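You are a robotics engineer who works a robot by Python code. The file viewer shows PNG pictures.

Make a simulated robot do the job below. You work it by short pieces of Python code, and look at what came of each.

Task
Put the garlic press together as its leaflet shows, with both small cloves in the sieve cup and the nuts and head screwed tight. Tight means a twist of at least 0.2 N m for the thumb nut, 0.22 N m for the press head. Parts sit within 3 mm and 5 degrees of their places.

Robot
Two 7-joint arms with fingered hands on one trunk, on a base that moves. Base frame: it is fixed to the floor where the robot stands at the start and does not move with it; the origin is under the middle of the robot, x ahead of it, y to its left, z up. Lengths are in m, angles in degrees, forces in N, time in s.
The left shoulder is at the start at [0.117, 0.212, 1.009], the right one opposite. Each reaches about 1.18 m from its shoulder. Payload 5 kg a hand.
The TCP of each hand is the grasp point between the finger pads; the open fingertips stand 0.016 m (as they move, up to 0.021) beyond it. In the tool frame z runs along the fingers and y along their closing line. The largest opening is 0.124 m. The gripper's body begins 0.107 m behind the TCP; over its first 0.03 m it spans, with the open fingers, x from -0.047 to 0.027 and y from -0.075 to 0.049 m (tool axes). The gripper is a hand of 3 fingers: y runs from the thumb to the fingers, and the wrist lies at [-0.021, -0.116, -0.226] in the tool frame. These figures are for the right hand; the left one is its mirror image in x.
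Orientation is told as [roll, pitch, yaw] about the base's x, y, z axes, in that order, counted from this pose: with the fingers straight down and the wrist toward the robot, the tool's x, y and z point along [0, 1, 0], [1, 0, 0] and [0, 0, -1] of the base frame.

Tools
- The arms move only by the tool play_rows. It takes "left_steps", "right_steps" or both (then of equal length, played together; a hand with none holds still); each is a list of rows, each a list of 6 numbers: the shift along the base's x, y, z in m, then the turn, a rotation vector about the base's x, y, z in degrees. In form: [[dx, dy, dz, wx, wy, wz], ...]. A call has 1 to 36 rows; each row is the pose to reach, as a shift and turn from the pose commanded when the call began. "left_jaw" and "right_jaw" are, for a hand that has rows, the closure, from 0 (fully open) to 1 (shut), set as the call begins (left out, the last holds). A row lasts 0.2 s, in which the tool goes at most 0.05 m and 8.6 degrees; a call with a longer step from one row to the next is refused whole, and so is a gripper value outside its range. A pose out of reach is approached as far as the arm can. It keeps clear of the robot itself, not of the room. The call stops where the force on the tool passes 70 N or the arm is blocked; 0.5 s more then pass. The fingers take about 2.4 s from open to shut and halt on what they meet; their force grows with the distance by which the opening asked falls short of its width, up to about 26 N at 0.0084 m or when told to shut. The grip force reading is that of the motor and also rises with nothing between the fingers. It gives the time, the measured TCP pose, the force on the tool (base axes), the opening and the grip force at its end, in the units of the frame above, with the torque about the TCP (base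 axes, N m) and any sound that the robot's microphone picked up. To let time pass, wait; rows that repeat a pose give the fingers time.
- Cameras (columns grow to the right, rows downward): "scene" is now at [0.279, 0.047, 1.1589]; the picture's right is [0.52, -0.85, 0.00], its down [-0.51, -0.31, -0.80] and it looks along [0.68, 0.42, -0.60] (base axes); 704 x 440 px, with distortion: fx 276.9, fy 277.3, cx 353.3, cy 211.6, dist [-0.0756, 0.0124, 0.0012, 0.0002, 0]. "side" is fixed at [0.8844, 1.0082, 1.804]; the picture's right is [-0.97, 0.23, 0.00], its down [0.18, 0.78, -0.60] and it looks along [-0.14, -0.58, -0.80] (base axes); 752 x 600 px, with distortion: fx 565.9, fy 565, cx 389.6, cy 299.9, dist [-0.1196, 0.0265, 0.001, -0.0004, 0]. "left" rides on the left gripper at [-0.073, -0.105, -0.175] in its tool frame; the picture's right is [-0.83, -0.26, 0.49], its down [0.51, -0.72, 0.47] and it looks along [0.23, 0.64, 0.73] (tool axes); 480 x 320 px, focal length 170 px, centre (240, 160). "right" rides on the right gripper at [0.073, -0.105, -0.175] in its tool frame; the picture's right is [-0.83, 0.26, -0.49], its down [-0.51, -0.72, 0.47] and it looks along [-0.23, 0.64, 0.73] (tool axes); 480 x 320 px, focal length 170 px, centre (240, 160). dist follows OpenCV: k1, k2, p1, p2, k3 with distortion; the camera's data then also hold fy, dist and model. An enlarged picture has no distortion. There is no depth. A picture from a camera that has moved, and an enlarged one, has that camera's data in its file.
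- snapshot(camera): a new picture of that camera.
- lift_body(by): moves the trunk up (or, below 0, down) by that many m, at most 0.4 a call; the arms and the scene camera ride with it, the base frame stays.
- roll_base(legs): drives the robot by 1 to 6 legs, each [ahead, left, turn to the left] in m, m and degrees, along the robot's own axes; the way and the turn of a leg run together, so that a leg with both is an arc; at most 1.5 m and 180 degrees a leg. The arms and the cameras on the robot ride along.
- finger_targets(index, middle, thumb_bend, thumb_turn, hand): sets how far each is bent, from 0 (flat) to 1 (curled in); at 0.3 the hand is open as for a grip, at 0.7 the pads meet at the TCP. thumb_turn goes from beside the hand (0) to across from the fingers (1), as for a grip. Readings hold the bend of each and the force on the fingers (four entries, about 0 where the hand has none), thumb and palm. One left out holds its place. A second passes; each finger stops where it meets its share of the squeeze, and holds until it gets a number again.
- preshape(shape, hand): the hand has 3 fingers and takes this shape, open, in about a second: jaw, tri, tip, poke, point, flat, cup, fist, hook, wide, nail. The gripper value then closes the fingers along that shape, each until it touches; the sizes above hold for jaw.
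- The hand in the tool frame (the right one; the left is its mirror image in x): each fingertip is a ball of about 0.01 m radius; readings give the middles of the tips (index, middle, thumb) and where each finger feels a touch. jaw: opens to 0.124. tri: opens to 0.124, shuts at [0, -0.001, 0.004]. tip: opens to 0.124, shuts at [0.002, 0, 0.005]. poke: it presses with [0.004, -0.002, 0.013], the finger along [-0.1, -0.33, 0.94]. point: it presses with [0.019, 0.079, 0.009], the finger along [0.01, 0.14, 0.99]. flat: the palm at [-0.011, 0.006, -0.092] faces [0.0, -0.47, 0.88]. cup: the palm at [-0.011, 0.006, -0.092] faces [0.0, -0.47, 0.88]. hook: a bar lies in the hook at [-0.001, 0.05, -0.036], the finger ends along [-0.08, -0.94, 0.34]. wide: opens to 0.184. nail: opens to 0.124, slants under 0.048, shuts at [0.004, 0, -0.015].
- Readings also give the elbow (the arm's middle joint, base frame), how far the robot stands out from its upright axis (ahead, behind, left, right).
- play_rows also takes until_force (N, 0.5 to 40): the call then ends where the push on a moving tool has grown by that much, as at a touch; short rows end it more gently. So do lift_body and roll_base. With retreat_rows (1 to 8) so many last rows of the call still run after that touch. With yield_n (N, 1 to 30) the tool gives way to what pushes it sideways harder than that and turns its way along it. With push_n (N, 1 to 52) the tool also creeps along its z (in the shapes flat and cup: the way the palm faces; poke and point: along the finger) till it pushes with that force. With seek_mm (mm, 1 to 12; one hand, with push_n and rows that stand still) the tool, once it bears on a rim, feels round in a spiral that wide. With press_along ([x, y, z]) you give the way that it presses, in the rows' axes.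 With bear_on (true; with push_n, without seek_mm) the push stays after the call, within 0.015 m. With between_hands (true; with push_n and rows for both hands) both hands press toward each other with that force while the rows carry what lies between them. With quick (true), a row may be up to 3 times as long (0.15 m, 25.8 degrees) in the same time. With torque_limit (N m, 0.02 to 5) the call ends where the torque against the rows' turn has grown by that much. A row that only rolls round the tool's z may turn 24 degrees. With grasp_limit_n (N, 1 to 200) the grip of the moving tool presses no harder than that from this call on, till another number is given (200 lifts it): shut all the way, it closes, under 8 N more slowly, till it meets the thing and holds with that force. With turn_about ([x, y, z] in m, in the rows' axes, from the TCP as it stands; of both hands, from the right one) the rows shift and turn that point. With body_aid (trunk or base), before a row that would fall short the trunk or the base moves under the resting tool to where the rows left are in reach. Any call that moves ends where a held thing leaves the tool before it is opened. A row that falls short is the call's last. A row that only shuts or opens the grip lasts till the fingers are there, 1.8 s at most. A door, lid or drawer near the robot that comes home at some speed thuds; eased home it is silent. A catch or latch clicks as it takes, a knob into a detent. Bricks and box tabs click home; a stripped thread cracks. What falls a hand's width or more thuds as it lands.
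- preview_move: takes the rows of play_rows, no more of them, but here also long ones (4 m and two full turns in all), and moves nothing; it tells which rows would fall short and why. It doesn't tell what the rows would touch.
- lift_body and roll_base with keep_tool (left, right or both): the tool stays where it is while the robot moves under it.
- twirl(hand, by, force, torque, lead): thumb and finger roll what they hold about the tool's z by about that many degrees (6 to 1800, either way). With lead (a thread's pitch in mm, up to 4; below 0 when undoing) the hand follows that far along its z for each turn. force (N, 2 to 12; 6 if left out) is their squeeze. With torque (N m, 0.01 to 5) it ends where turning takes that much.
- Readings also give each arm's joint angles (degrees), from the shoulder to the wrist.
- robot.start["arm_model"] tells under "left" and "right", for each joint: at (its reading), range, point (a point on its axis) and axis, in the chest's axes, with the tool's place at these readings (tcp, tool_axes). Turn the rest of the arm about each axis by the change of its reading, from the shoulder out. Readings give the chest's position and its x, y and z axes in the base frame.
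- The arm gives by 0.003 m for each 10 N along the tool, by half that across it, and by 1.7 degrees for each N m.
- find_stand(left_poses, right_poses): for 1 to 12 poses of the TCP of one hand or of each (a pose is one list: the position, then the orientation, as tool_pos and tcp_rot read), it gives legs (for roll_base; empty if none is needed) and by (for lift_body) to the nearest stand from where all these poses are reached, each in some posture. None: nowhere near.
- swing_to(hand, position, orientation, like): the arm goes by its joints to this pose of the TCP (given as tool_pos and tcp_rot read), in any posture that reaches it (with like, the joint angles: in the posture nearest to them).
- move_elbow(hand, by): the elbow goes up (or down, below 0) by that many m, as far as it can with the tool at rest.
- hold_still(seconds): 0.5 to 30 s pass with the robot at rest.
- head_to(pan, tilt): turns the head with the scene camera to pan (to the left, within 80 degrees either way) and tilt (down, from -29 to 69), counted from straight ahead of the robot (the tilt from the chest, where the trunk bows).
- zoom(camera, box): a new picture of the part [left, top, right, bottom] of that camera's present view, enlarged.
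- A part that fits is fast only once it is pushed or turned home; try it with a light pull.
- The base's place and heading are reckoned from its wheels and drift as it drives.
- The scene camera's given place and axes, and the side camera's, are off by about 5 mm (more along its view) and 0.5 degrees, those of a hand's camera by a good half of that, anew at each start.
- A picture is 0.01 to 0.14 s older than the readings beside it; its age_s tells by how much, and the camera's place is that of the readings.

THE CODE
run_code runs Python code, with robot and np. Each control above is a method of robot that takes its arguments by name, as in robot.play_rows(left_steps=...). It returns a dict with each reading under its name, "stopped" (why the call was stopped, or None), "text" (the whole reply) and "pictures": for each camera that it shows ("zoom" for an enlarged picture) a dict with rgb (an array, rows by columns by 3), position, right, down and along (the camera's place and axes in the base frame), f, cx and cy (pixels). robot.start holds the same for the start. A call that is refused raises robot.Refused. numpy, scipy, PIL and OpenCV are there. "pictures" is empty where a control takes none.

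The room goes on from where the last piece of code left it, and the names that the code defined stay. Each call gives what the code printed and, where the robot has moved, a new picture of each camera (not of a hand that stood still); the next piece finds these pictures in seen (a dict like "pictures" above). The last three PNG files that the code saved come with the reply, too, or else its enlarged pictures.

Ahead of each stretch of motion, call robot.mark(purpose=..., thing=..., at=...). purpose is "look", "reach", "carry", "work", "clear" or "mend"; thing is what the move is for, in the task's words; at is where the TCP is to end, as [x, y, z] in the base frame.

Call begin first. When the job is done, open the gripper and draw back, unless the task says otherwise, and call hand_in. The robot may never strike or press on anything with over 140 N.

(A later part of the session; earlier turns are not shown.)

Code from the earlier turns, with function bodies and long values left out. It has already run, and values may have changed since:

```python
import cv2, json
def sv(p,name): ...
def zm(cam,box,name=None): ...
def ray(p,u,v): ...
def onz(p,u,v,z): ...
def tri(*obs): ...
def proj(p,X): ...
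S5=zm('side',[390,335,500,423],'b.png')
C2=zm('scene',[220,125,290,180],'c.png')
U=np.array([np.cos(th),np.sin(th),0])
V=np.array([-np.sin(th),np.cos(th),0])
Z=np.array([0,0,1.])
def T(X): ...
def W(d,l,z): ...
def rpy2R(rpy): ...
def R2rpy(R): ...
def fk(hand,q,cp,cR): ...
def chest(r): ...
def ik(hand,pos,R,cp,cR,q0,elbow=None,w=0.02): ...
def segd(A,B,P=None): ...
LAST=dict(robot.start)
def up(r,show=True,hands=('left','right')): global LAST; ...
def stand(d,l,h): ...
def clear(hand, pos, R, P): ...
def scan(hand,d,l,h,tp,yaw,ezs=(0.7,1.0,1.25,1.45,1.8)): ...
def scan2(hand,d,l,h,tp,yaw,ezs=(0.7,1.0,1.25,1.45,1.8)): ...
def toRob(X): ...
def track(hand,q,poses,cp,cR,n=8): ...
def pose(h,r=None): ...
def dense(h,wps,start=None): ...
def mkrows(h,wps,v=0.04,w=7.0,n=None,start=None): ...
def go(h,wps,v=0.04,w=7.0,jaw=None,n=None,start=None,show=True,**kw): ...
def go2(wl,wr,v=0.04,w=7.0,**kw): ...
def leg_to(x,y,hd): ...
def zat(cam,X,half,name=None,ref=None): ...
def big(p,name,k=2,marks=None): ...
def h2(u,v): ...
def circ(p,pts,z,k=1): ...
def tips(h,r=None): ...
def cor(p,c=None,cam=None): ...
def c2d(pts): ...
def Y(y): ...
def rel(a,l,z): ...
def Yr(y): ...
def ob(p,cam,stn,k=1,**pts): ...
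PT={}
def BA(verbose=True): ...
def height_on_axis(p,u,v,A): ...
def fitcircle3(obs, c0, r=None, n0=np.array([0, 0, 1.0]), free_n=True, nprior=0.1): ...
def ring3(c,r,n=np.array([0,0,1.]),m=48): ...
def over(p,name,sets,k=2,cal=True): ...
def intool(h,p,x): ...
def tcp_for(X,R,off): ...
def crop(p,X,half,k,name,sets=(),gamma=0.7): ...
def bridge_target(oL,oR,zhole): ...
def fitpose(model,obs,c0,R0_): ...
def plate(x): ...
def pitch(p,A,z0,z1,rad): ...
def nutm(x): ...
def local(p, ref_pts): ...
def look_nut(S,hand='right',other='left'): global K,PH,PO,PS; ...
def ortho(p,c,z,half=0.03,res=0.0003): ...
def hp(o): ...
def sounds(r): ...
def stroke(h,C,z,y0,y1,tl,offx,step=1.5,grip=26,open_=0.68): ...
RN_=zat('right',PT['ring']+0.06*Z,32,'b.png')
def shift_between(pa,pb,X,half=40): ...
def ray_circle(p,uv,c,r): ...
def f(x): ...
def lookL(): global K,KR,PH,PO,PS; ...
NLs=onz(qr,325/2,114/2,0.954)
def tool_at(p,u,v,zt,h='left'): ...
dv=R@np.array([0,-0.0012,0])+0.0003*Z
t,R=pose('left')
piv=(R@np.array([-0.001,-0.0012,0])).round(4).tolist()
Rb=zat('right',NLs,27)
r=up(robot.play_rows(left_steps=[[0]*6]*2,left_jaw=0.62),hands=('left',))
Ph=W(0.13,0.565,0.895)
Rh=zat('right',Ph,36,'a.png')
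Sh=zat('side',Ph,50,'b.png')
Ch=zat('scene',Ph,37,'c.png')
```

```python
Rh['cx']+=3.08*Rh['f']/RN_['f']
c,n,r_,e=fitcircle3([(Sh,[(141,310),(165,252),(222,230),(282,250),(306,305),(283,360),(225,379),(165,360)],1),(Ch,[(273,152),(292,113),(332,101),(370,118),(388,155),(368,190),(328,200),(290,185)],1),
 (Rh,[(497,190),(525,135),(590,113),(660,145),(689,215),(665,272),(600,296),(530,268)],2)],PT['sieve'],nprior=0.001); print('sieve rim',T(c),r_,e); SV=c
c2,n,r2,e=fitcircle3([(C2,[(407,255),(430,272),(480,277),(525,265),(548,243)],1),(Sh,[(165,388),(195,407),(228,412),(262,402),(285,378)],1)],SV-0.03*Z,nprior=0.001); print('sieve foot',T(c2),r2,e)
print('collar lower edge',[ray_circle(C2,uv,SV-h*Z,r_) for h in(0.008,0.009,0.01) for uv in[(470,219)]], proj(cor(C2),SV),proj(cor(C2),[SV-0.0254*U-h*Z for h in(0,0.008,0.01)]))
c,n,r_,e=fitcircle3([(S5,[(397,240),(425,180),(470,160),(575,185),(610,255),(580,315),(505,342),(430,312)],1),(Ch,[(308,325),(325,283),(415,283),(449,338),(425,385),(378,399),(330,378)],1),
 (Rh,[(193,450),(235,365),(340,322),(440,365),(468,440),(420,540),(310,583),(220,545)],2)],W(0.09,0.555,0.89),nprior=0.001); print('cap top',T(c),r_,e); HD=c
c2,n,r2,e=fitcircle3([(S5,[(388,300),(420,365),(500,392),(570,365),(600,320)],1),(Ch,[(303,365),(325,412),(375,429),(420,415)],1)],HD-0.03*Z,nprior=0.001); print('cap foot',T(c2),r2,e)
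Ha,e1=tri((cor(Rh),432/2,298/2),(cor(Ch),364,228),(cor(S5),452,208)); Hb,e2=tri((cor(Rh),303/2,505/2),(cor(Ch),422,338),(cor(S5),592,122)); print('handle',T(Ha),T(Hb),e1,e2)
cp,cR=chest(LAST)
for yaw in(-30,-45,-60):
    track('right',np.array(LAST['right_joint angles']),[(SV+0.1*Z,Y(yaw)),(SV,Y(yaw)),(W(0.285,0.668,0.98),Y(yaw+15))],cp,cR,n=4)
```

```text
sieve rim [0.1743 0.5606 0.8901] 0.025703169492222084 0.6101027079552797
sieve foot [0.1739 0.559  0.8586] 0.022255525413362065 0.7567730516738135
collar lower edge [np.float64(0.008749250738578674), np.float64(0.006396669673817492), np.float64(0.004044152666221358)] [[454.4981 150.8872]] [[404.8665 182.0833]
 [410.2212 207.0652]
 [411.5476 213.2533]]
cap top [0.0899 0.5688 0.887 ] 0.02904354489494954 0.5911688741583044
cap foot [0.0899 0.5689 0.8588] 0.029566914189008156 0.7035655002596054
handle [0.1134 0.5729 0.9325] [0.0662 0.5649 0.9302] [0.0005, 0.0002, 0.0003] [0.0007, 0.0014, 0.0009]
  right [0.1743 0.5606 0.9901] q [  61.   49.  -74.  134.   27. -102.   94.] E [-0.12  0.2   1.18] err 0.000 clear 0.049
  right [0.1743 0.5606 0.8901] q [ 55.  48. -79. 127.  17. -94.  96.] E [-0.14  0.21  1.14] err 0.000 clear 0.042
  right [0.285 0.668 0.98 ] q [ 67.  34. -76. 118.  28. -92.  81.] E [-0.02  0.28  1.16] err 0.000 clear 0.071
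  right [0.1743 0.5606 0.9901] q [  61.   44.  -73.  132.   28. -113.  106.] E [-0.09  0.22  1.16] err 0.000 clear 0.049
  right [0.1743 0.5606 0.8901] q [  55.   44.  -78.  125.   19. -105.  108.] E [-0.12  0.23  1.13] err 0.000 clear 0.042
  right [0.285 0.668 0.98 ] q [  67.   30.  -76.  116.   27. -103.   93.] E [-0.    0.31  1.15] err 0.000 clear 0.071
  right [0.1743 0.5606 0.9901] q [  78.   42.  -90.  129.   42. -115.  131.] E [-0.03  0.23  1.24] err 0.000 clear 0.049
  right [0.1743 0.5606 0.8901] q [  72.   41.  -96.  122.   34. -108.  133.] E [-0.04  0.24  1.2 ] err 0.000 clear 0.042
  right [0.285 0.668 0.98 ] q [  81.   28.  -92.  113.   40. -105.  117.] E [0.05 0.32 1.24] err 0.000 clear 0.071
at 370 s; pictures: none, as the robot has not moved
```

```python
pv=robot.preview_move(right_steps=[[0,0,0,0,0,0]]); print(pv['text']); print(tips('right'))
cp,cR=chest(LAST)
wr=[(W(0.07,0.42,1.08),Y(20)),(W(0.0,0.30,1.06),Y(32))]
track('right',np.array(LAST['right_joint angles']),wr,cp,cR)
pv=robot.preview_move(right_steps=mkrows('right',wr,v=0.035)); print(pv['text'])
RS=Y(-50); tgS=tcp_for([SV[0],SV[1],0.8895],RS,[0.004,-0.001,0])
t,R=pose('left')
wl=[(t+0.045*Z,R),(W(0.235,0.68,1.01),Y(-25)),(tgS+0.065*Z+0.012*V+0.004*U,RS),(tgS+0.03*Z,RS)]
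track('left',np.array(LAST['left_joint angles']),wl+[(tgS,RS)],cp,cR)
```

```text
every row is in reach
right fingertips at the last pose, as now bent (base frame): [[0.691, 0.513, 1.086], [0.662, 0.486, 1.148], [0.628, 0.485, 1.087]]
[[0.6915 0.5132 1.0853]
 [0.6632 0.4853 1.1473]
 [0.6286 0.4851 1.0869]]
  right [0.07 0.42 1.08] q [ 67.  91. -70. 141.  65. -48.  28.] E [-0.39  0.1   1.37] err 0.000 clear 0.101
  right [-0.    0.3   1.06] q [ 65. 107. -76. 132. 100. -35. -24.] E [-0.49  0.13  1.44] err 0.000 clear 0.125
every row is in reach
right fingertips at the last pose, as now bent (base frame): [[0.619, 0.295, 1.055], [0.601, 0.259, 1.117], [0.57, 0.247, 1.056]]
  left [0.2867 0.7302 1.0018] q [ 86.  40. -96. 122.  37. -83.  92.] E [0.16 1.2  1.29] err 0.000 clear 0.182
  left [0.235 0.68  1.01 ] q [ 88.  37. -98. 125.  38. -75.  81.] E [0.17 1.19 1.29] err 0.000 clear 0.160
  left [0.1759 0.5693 0.9545] q [  86.   26. -102.  118.   37.  -62.   67.] E [0.2  1.1  1.27] err 0.000 clear 0.052
  left [0.1719 0.5573 0.9195] q [  83.   24. -103.  116.   34.  -61.   68.] E [0.19 1.08 1.24] err 0.000 clear 0.039
  left [0.1719 0.5573 0.8895] q [  80.   24. -105.  114.   31.  -59.   68.] E [0.19 1.08 1.23] err 0.000 clear 0.039
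at 370 s; pictures: scene, side
```

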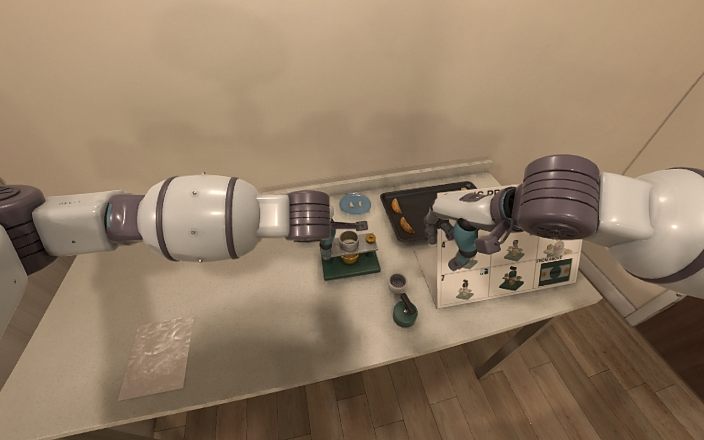

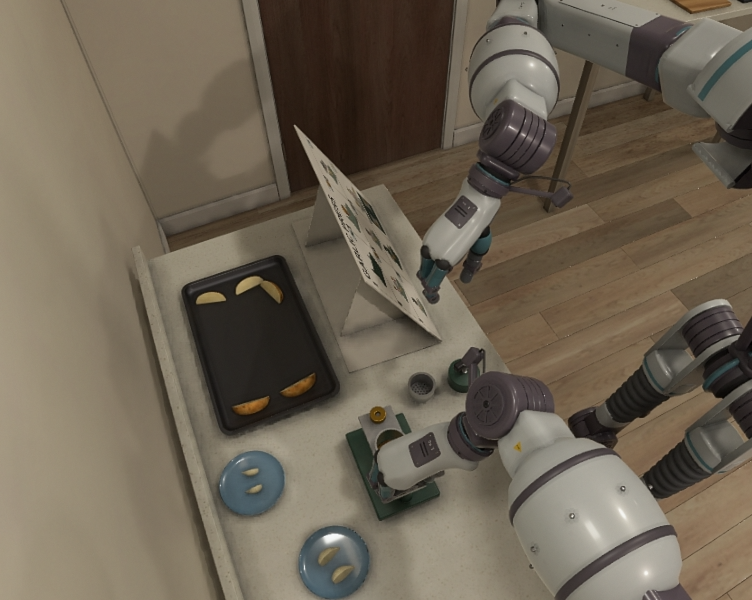

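```python
import inspect
print(pose('left'), pose('right'))
print(wr, wl, tgS)
from PIL import Image
for c in ['scene','side']:
    p=robot.snapshot(camera=c)['pictures'][c]
    Image.fromarray(p['rgb']).save(f'/tmp/now_{c}.png')
```

```text
(array([0.7921, 0.7487, 0.9568]), array([[-0.0872,  0.9962,  0.0067],
       [ 0.9962,  0.0872,  0.0041],
       [ 0.0035,  0.007 , -1.    ]])) (array([0.6607, 0.4987, 1.0904]), array([[-0.3907,  0.9205, -0.0032],
       [ 0.9205,  0.3907, -0.0014],
       [ 0.    , -0.0035, -1.    ]]))
[(array([0.6403, 0.4021, 1.08  ]), array([[-0.5195,  0.8545,  0.    ],
       [ 0.8545,  0.5195,  0.    ],
       [ 0.    ,  0.    , -1.    ]])), (array([0.5952, 0.2707, 1.06  ]), array([[-0.6858,  0.7278,  0.    ],
       [ 0.7278,  0.6858,  0.    ],
       [ 0.    ,  0.    , -1.    ]]))] [(array([0.7921, 0.7487, 1.0018]), array([[-0.0872,  0.9962,  0.0067],
       [ 0.9962,  0.0872,  0.0041],
       [ 0.0035,  0.007 , -1.    ]])), (array([0.7512, 0.6894, 1.01  ]), array([[ 0.2368,  0.9715,  0.    ],
       [ 0.9715, -0.2368,  0.    ],
       [ 0.    ,  0.    , -1.    ]])), (array([0.7149, 0.5692, 0.9545]), array([[ 0.6252,  0.7804,  0.    ],
       [ 0.7804, -0.6252,  0.    ],
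       [ 0.    ,  0.    , -1.    ]])), (array([0.7133, 0.5566, 0.9195]), array([[ 0.6252,  0.7804,  0.    ],
       [ 0.7804, -0.6252,  0.    ],
       [ 0.    ,  0.    , -1.    ]]))] [0.7133 0.5566 0.8895]
at 370 s; pictures: now_scene.png, now_side.png
```

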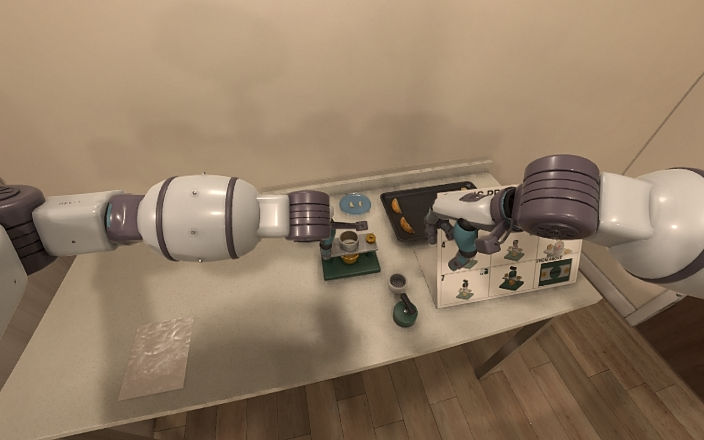

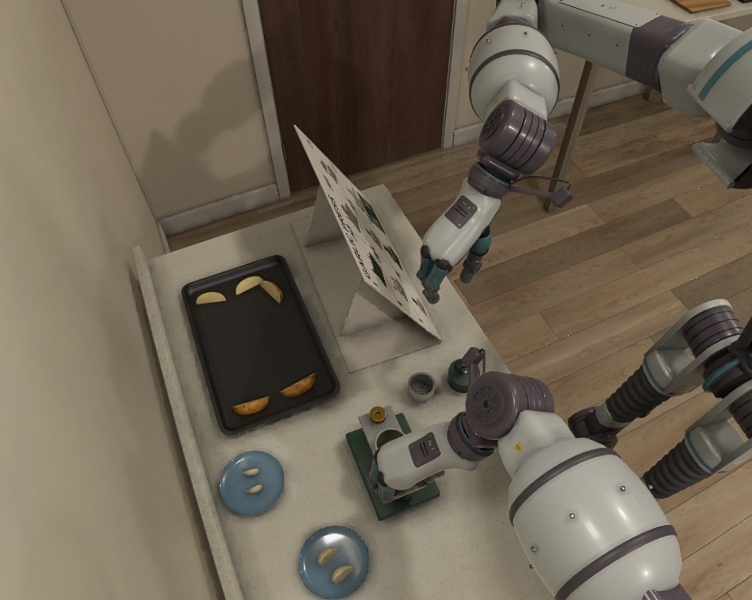

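```python
robot.mark(purpose='clear',thing='thumb nut',at=[float(x) for x in wl[1][0]])
r=go2(wl[:2],wr)
robot.mark(purpose='reach',thing='sieve cup',at=[float(x) for x in tgS])
r=up(robot.preshape(shape='jaw',hand='left'),hands=('left',))
print(SV,T(tgS))
```

```text
t 372.1 stopped: None
  left pos [0.7517, 0.6896, 1.0075] T [0.2355 0.6801 1.0075] rot [0.1, -0.3, -13.6] F [0.9, -0.3, 0.6] M [0.01, -0.03, -0.02] w 0.0494 gf 0.1
    q [87.3, 37.3, -97.7, 124.7, 37.7, -75.0, 81.0] elbowT [0.1715 1.1834 1.2935]
  right pos [0.5958, 0.2716, 1.0604] T [0.0008 0.3008 1.0604] rot [0.1, -0.3, 43.4] F [0.5, -0.4, 0.5] M [-0.01, 0.02, 0.0] w 0.0472 gf 0.1
    q [63.5, 106.5, -75.0, 131.8, 100.1, -34.6, -24.5] elbowT [-0.4898  0.1316  1.4392]
t 373.0 stopped: None
  left pos [0.7541, 0.6874, 1.0071] T [0.2375 0.6775 1.0071] rot [0.0, -0.3, -13.6] F [0.5, 0.1, 0.2] M [-0.01, -0.03, 0.04] w 0.1176 gf 0.1
    q [87.3, 37.3, -97.6, 124.7, 37.7, -75.0, 81.0] elbowT [0.1715 1.1834 1.2935]
[0.7151 0.5604 0.8901] [0.1719 0.5573 0.8895]
at 373 s; pictures: scene, right, left, side
```

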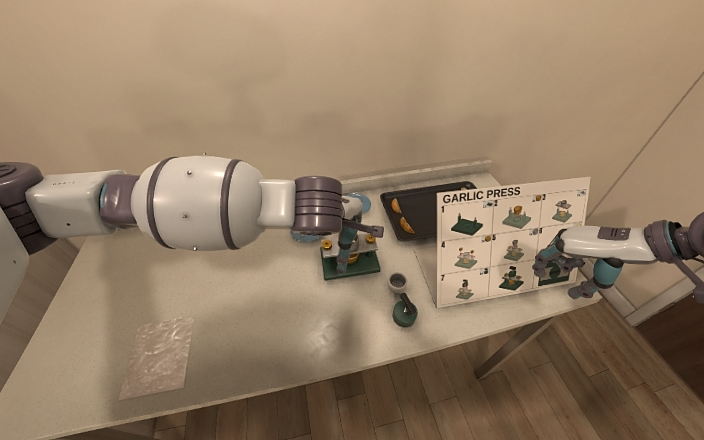

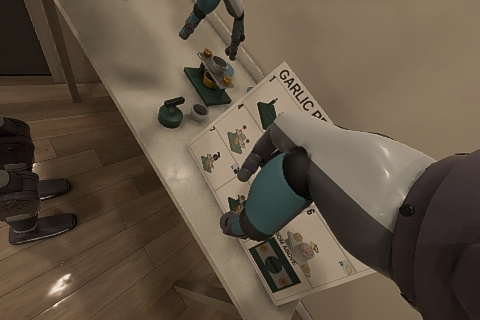

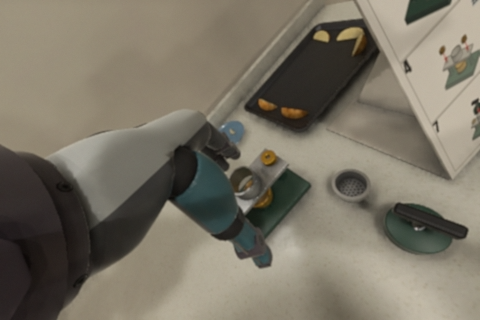

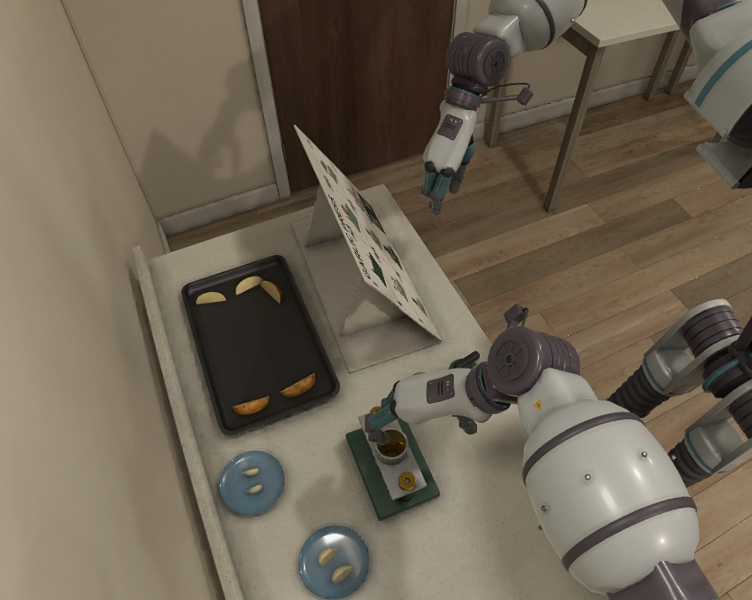

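```python
r=go('left',[(W(0.195,0.61,0.992),Y(-42)),(tgS+0.06*Z+0.008*V,RS),(tgS+0.035*Z,RS)],jaw=0.45)
print(tips('left'))
zs=zat('side',SV,45,'z1'); zl=zat('left',SV,50,'z2'); zr=zat('right',SV,30,'z3')
```

```text
t 374.9 stopped: None
  left pos [0.7121, 0.5602, 0.9264] T [0.1713 0.561  0.9264] rot [-0.1, 0.3, -38.7] F [0.0, -0.3, -0.4] M [-0.03, 0.0, -0.01] w 0.0591 gf 0.1
    q [82.9, 24.9, -102.6, 116.5, 34.5, -61.3, 66.9] elbowT [0.1943 1.0858 1.2449]
[[0.7363 0.5308 0.9221]
 [0.7525 0.547  0.9229]
 [0.6816 0.5831 0.9224]]
Traceback (most recent call last):
  File "code96", line 3, in <module>
    zs=zat('side',SV,45,'z1'); zl=zat('left',SV,50,'z2'); zr=zat('right',SV,30,'z3')
  File "code20", line 8, in zat
    if name: big(z,name)
             ~~~^^^^^^^^
  File "code20", line 15, in big
    Image.fromarray(im).save(name)
    ~~~~~~~~~~~~~~~~~~~~~~~~^^^^^^
ValueError: unknown file extension:
at 375 s; pictures: scene, left, side, 415_zoom.png
```

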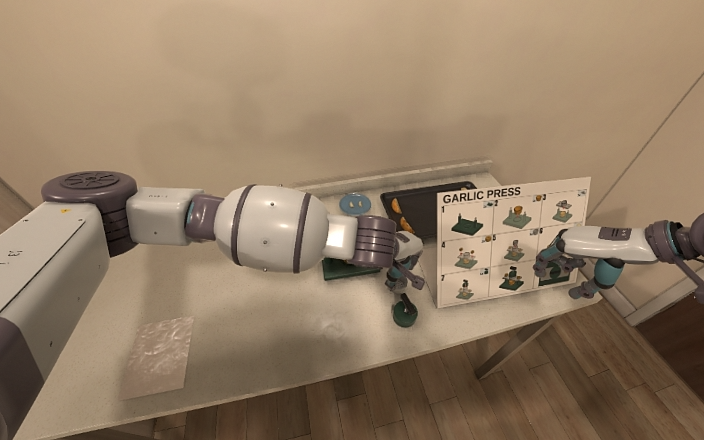

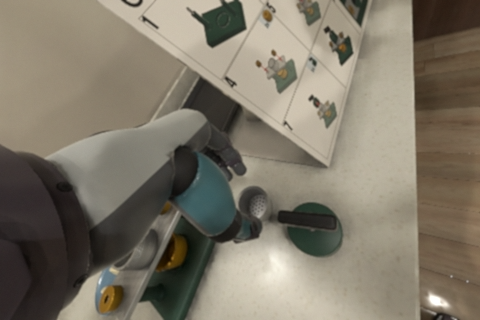

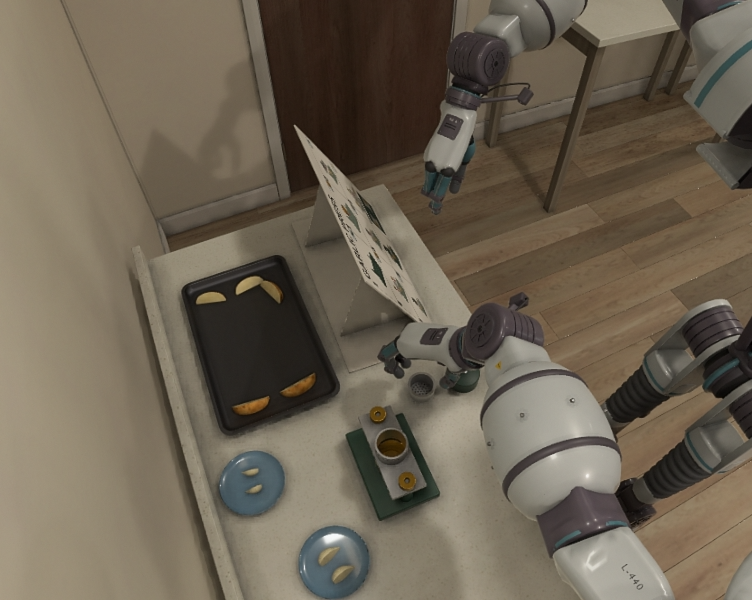

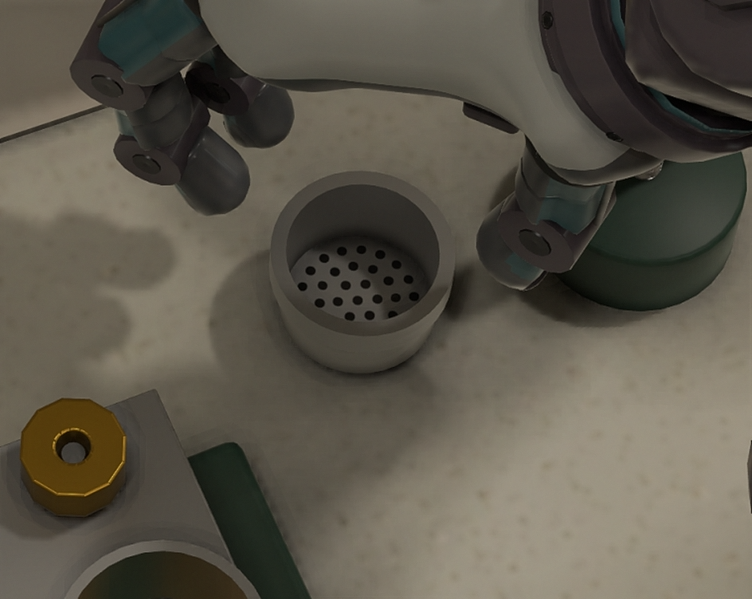

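```python
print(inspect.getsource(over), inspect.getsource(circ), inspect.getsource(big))
BC=W(0.2845,0.6676,0.9653)
zs=zat('side',SV,45); zl=zat('left',SV,45); zb=zat('side',BC,50)
over(zs,'z1.png',[circ(SV,0.0255),circ(SV,0.021)],k=1)
over(zl,'z2.png',[circ(SV,0.0255),circ(SV,0.021)],k=2)
over(zb,'z3.png',[circ(BC,0.0262),circ(BC,0.0228)],k=1)
```

```text
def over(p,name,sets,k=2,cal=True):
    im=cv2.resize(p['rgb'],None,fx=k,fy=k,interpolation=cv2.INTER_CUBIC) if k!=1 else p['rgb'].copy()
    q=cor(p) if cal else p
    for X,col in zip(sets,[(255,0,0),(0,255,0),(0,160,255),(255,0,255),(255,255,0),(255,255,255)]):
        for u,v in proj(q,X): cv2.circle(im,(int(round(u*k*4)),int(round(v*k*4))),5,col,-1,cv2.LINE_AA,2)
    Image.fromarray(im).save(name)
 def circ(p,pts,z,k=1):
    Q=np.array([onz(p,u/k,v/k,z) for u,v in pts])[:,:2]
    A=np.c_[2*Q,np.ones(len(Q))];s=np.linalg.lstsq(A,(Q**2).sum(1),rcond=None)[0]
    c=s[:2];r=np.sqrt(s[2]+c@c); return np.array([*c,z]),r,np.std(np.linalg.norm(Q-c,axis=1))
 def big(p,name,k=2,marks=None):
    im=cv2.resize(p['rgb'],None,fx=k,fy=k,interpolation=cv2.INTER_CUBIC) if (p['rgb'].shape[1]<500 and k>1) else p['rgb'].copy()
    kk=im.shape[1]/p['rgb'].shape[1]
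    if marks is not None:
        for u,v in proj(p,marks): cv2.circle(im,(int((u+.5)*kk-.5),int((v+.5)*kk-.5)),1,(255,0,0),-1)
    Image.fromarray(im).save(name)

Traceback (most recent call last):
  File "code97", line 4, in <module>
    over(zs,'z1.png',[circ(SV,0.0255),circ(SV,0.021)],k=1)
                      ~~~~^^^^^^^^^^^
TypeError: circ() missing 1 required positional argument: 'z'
at 375 s; pictures: 418_zoom.png, 420_zoom.png, 422_zoom.png
```

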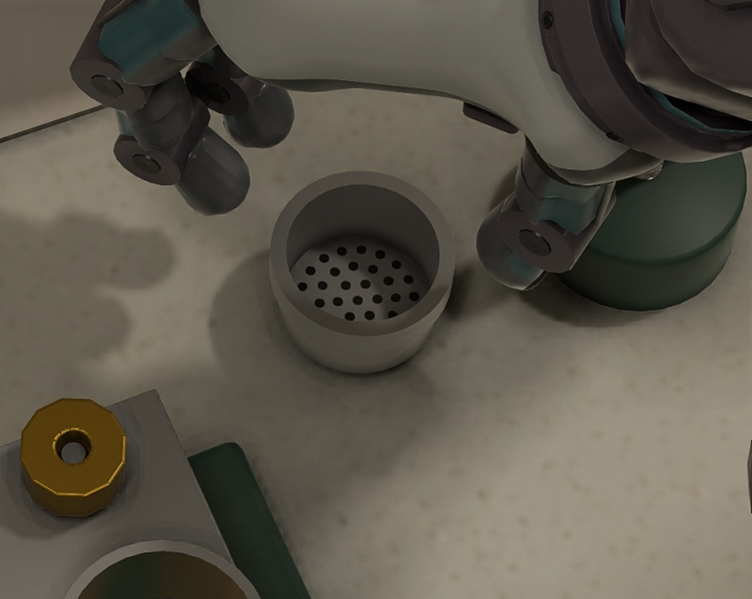

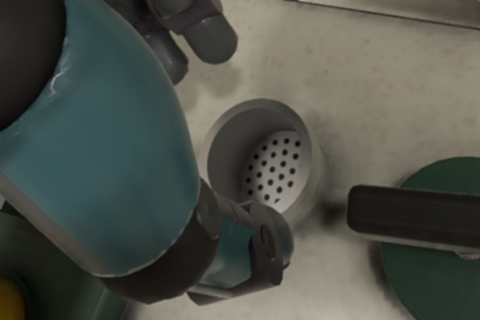

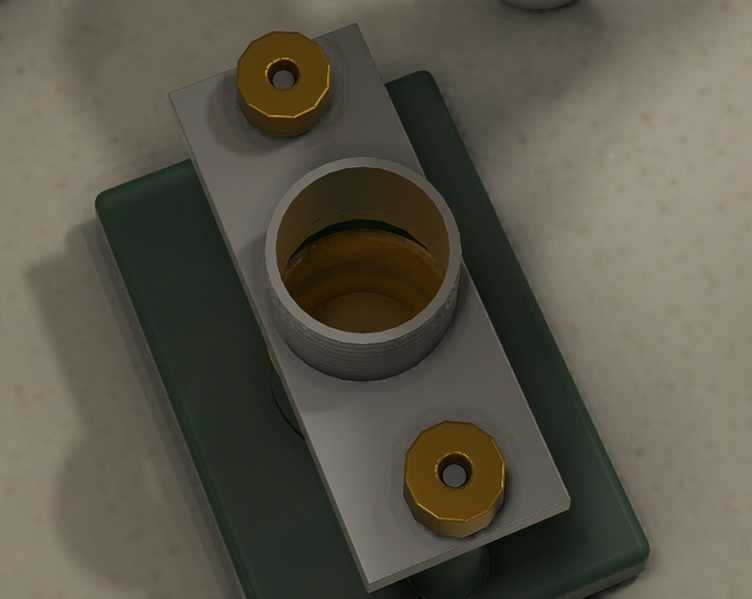

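```python
def rg(c,r,n=24): 
    a=np.linspace(0,2*np.pi,n,endpoint=False); return np.array(c)+r*np.c_[np.cos(a),np.sin(a),0*a]
c,rr,s=circ(cor(zb),[(362,157),(266,250),(461,250),(362,344),(295,184),(432,184),(295,317),(432,315)],0.9653); print(T(c),rr,s)
c,rr,s=circ(cor(zb),[(362,167),(277,250),(450,250),(362,332)],0.9653); print(T(c),rr,s)
BC=c.copy()
over(zs,'z1.png',[rg(SV,0.0255),rg(SV,0.021)],k=1)
over(zl,'z2.png',[rg(SV,0.0255),rg(SV,0.021)],k=2)
over(zb,'z3.png',[rg(BC,0.0262),rg(BC,0.0228)],k=1)
```

```text
[0.285  0.6676 0.9653] 0.025971856833947805 0.00014451686452316082
[0.2849 0.6675 0.9653] 0.023030188732467458 1.693454228410917e-05
at 375 s; pictures: z1.png, z2.png, z3.png
```

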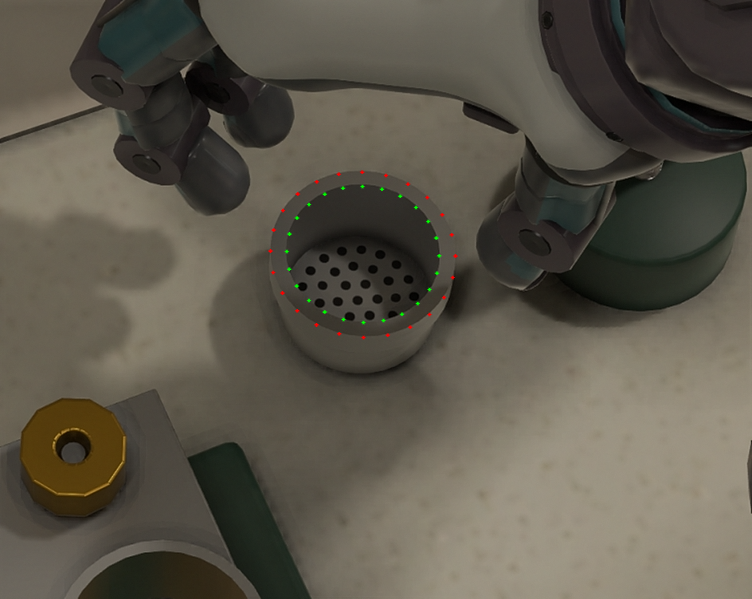

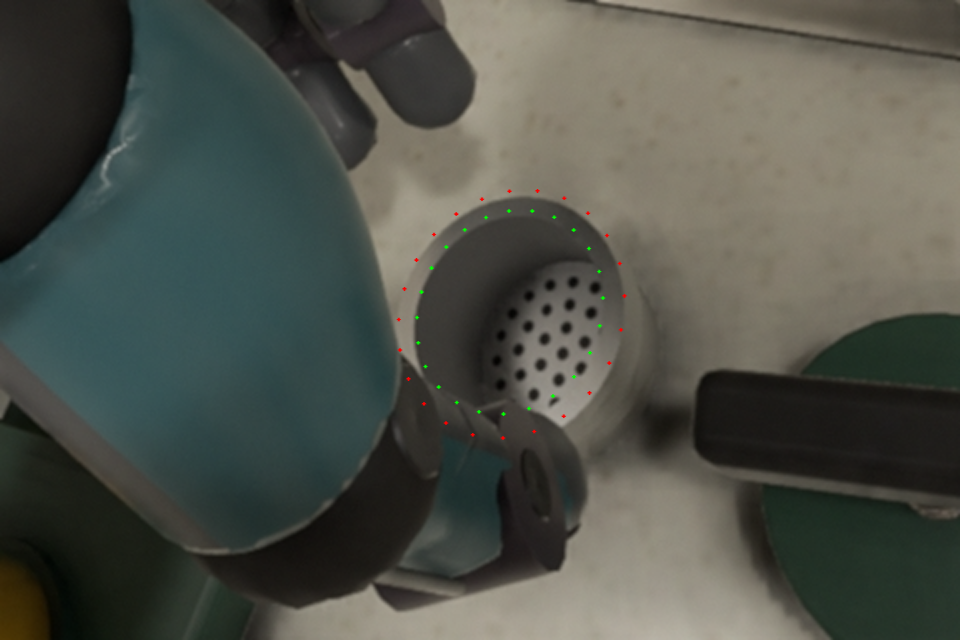

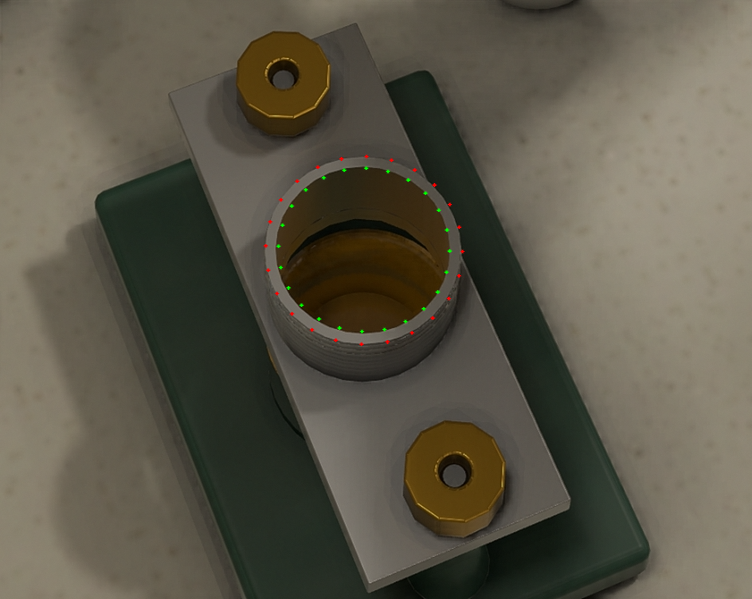

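```python
tg=tgS+0.0005*Z
r=go('left',[(tg+0.02*Z,RS),(tg,RS)],v=0.008,jaw=0.39,until_force=5)
tp=tips('left'); print(tp, np.linalg.norm((tp-SV)[:,:2],axis=1))
if r['stopped'] is None:
    r=up(robot.play_rows(left_steps=[[0]*6]*6,left_jaw=1.0,grasp_limit_n=9),hands=('left',))
    print(r['text'][-900:])
    tp=tips('left'); print(tp, np.linalg.norm((tp-SV)[:,:2],axis=1))
zs=zat('side',SV,45,'z1.png'); zl=zat('left',SV,45,'z2.png'); zr=zat('right',SV,25,'z3.png')
```

```text
t 376.9 stopped: None
  left pos [0.7113, 0.5545, 0.8913] T [0.1694 0.5556 0.8913] rot [-0.2, 0.4, -38.5] F [0.5, 0.2, -0.2] M [0.03, 0.0, 0.0] w 0.0743 gf 0.2
    q [80.1, 23.9, -104.0, 113.6, 31.2, -59.4, 67.4] elbowT [0.1864 1.0795 1.2218]
[[0.7428 0.519  0.8855]
 [0.7578 0.5385 0.8849]
 [0.6731 0.5845 0.8884]] [0.0498 0.048  0.0483]
t 379.9 stopped: None
  left pos [0.7112, 0.5544, 0.8911] T [0.1693 0.5555 0.8911] rot [-0.2, 0.3, -38.5] F [-0.2, -0.8, 0.1] M [0.0, 0.0, -0.01] w 0.0417 gf 9.1
    q [80.0, 23.9, -104.0, 113.6, 31.2, -59.4, 67.5] elbowT [0.1864 1.0795 1.2218]
.0716, 1.2218]
right_tool_pos: [0.5941, 0.2725, 1.0605]
right_tcp_rot: [0.1, -0.2, 43.4]
right_contact_force: [-0.1, 0.2, 0.2]
right_mean force: [0.0, -0.07, 0.01]
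right_moment: [0.03, 0.01, 0.0]
right_grip_width: 0.0472
right_grasp_force: 0.0
right_shape: tip
right_bend: [0.54, 0.93, 0.55, 1.0]
right_finger forces: [0.0, 0.1, 0.0, 0.1, 0.1, 0.1]
right_fingertips: [[0.0013, 0.034, 0.005], [-0.0133, -0.0031, -0.0569], [0.0, -0.0349, 0.0036]]
right_joint angles: [63.5, 106.5, -74.8, 131.8, 100.1, -34.8, -24.4]
right_elbow: [0.1491, 0.0081, 1.4395]
left joints allow a turn about the tool's z of: [40.0, -120.0]
trunk travel left (down, up): [-0.557, 0.007]
robot x, y, heading: [0.1985, 0.6909, 1.6]
stands out: [0.586, 0.26, 0.452, 0.761]
chest position: [0.1902, 0.6886, 1.3767]
chest axes: [[0.989, 0.0238, -0.146], [-0.024, 0.9997, 0.0], [0.1459, 0.0035, 0.9893]]
head pan, tilt: [-3.0, 45.0]
[[0.7272 0.5295 0.8861]
 [0.7447 0.548  0.8859]
 [0.6834 0.5751 0.8866]] [0.0331 0.0321 0.0349]
at 380 s; pictures: scene, left, side, z1.png, z2.png, z3.png
```

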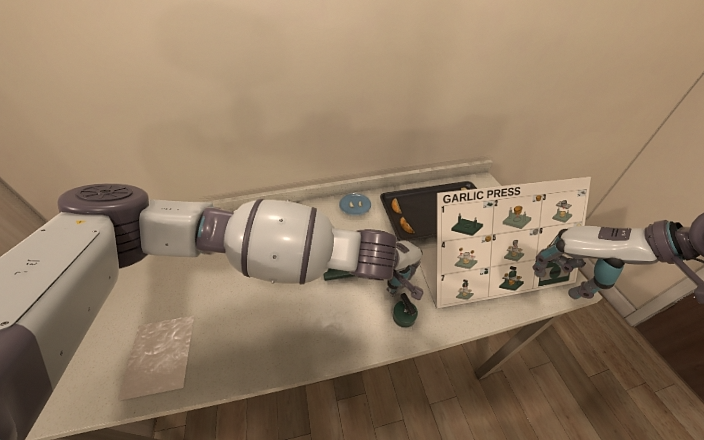

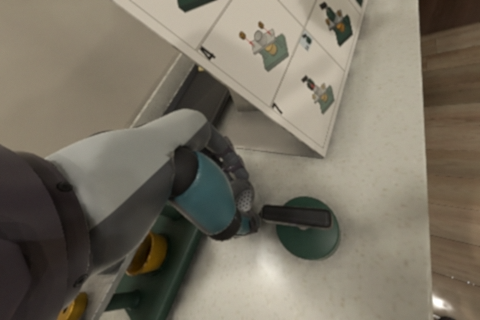

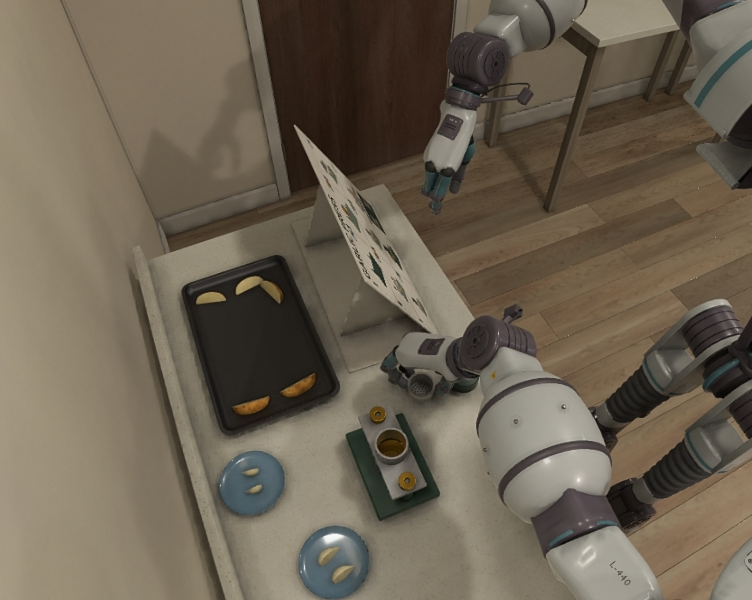

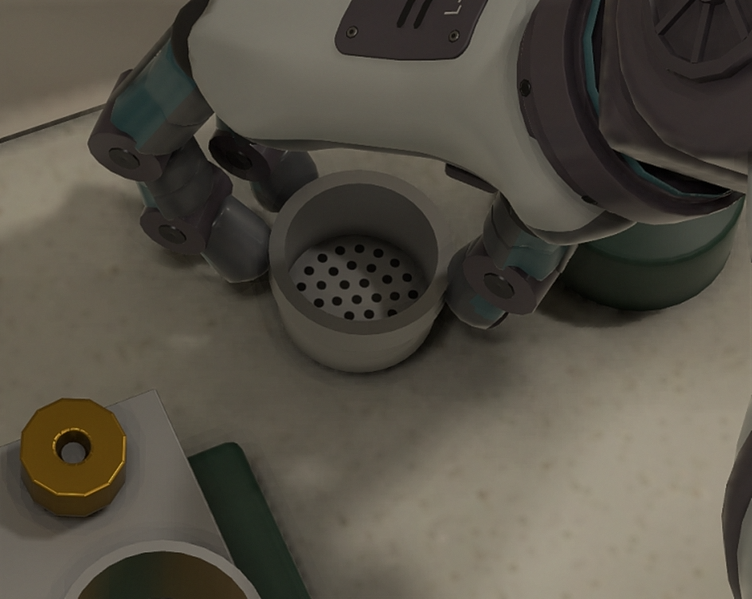

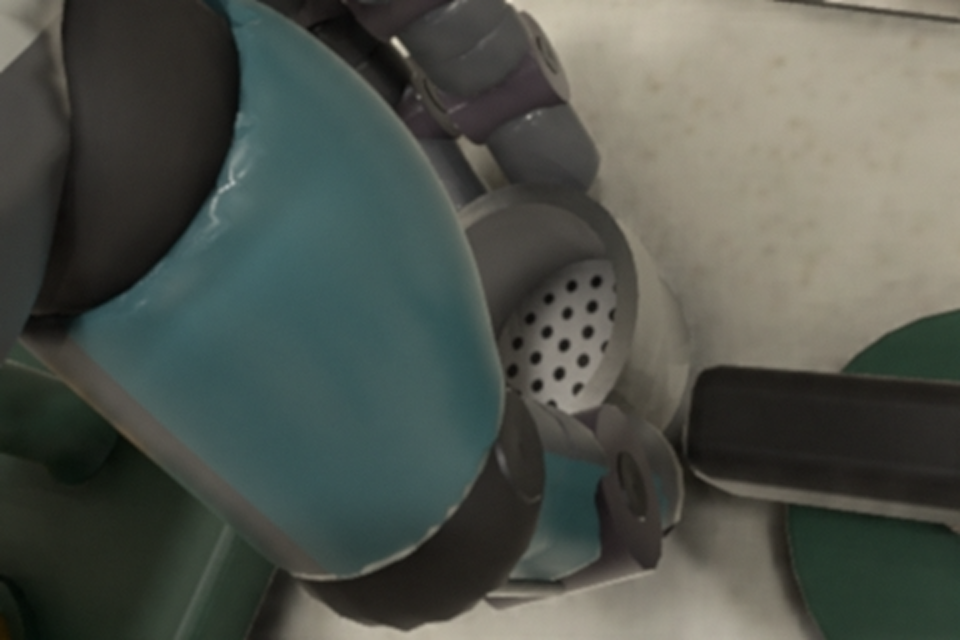

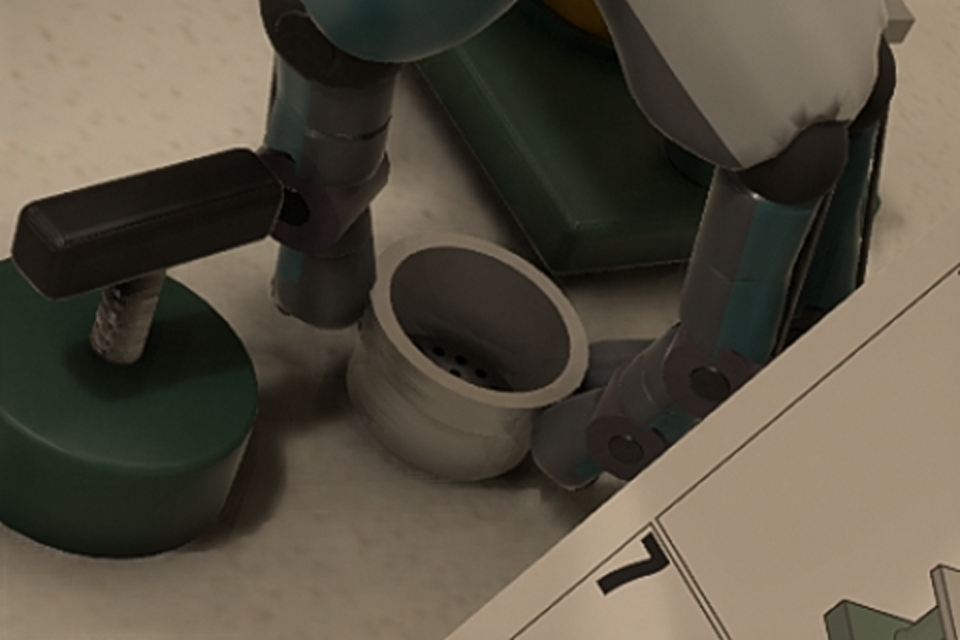

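```python
c,rr,s=circ(cor(zs),[(361,170),(270,252),(452,252),(361,334)],0.8901); print(T(c),rr)
t,R=pose('left'); offS=R.T@(c-t); print(offS, [ (k,LAST[k]) for k in LAST if k.startswith('left') and ('touch' in k or 'finger' in k)])
RSm=R.copy()
ab=tcp_for(BC+Z*(0.031+0.007),RSm,offS)
robot.mark(purpose='carry',thing='sieve cup',at=[float(x) for x in ab-0.027*Z])
r=go('left',[(t+0.025*Z,RSm),(t+0.075*Z+0.025*V+0.01*U,RSm),(W(0.228,0.622,ab[2]+0.012),RSm),(ab+0.004*Z-0.006*V-0.006*U,RSm),(ab,RSm)],v=0.03)
t,R=pose('left'); Cs=t+R@offS; print('cup top',T(Cs))
zs=zat('side',BC+0.02*Z,45); zl=zat('left',BC+0.02*Z,50); zr=zat('right',BC+0.02*Z,22)
S=[rg(Cs,0.0255),rg(Cs-0.031*Z,0.022),rg(BC,0.0262)]
over(zs,'z1.png',S,k=1); over(zl,'z2.png',S,k=2); over(zr,'z3.png',S,k=2)
```

```text
[0.1743 0.5598 0.8901] 0.025222674865266175
[ 0.0065 -0.0001  0.001 ] [('left_finger forces', [4.9, 3.8, 0.1, 0.1, 8.8, 0.0]), ('left_fingertips', [[-0.0095, 0.028, 0.0049], [0.0159, 0.0302, 0.005], [-0.0011, -0.0346, 0.0047]]), ('left_touch', [[-0.0059, 0.0215, 0.0049], [0.0133, 0.0238, 0.0048], [0.0, -0.0257, 0.004]])]
t 382.4 stopped: None
  left pos [0.7994, 0.6822, 1.0036] T [0.2809 0.6635 1.0036] rot [-0.1, 0.1, -38.7] F [-0.1, -0.7, -1.2] M [-0.03, 0.02, 0.0] w 0.041 gf 9.6
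    q [91.5, 39.0, -100.7, 115.3, 50.8, -51.6, 50.1] elbowT [0.1718 1.1971 1.3227]
cup top [0.2858 0.6678 1.0026]
at 382 s; pictures: scene, left, side, z1.png, z2.png, z3.png
```

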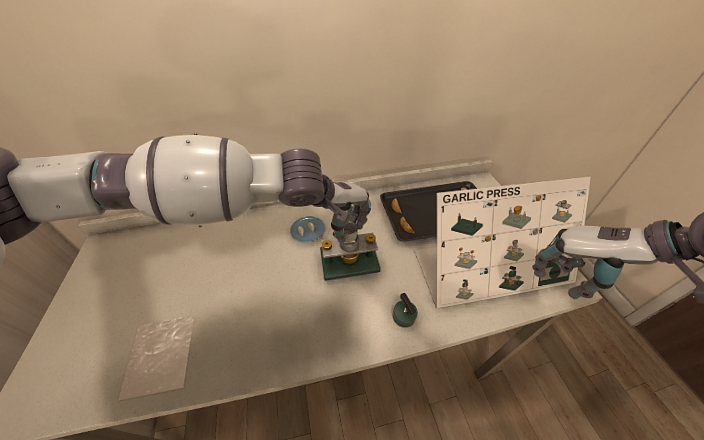

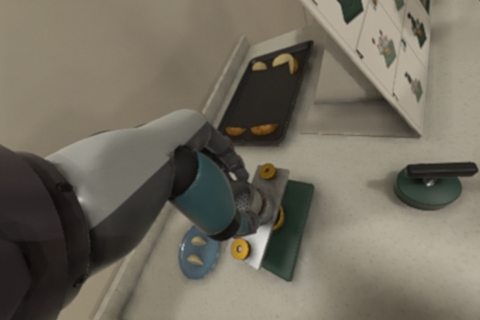

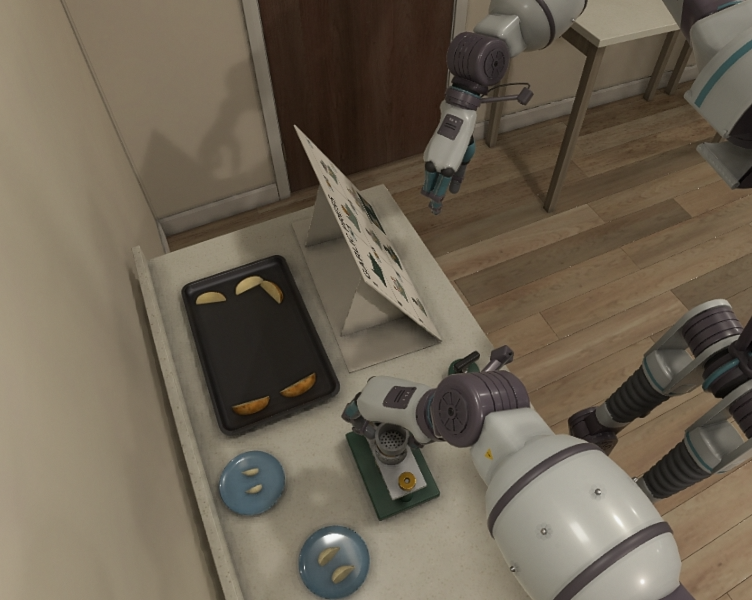

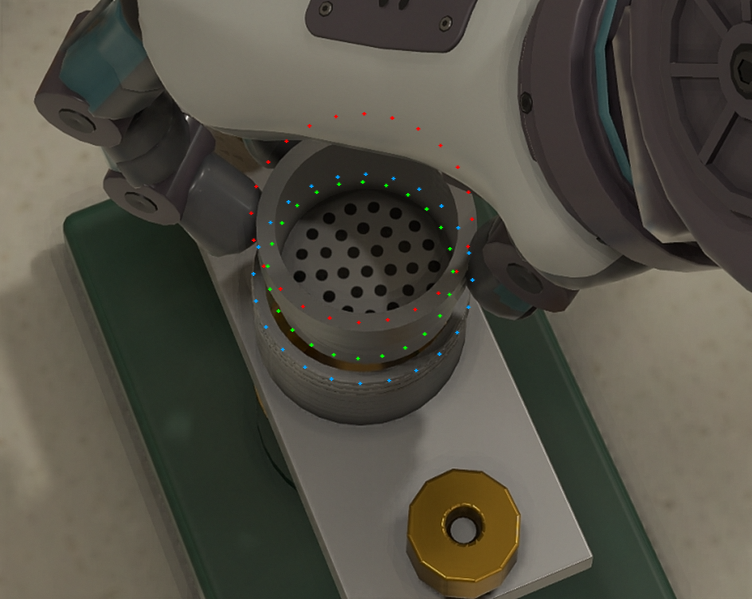

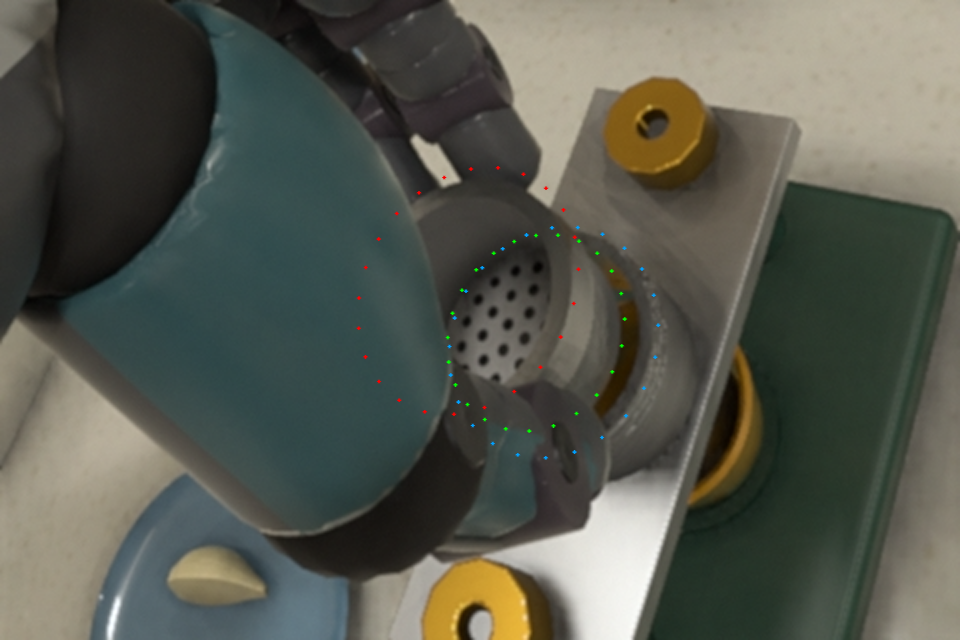

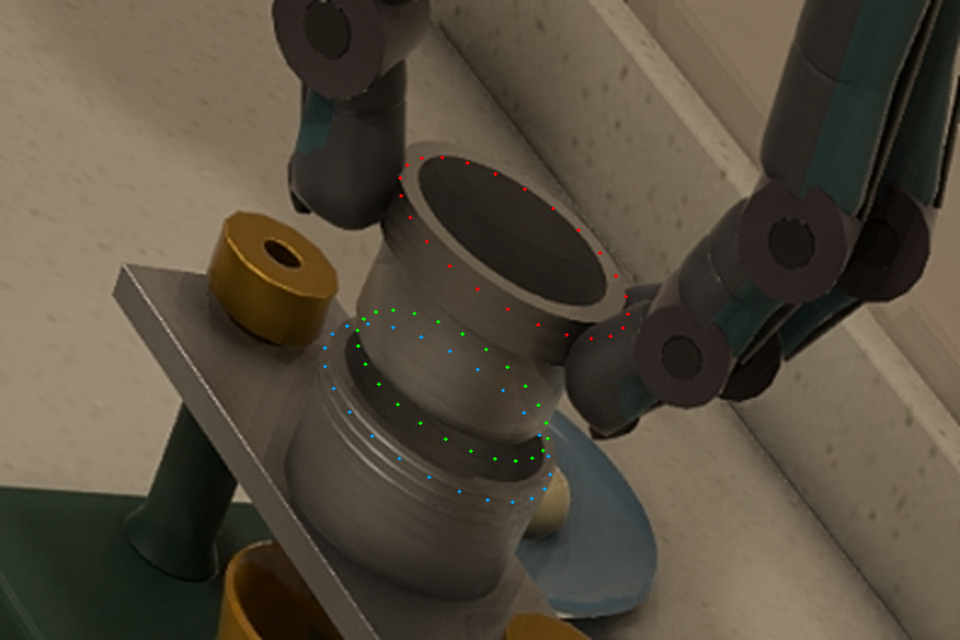

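```python
zs=zat('side',BC+0.02*Z,35); zl=zat('left',BC+0.02*Z,36); zr=zat('right',BC+0.02*Z,16); zc=zat('scene',BC+0.02*Z,25)
def gam(p,name,k,g=0.65):
    im=(255*(p['rgb']/255.)**g).astype(np.uint8)
    if k!=1: im=cv2.resize(im,None,fx=k,fy=k,interpolation=cv2.INTER_CUBIC)
    Image.fromarray(im).save(name)
gam(zs,'z1.png',1); gam(zc,'z2.png',1); gam(zr,'z3.png',2)
```

```text
at 382 s; pictures: z1.png, z2.png, z3.png
```

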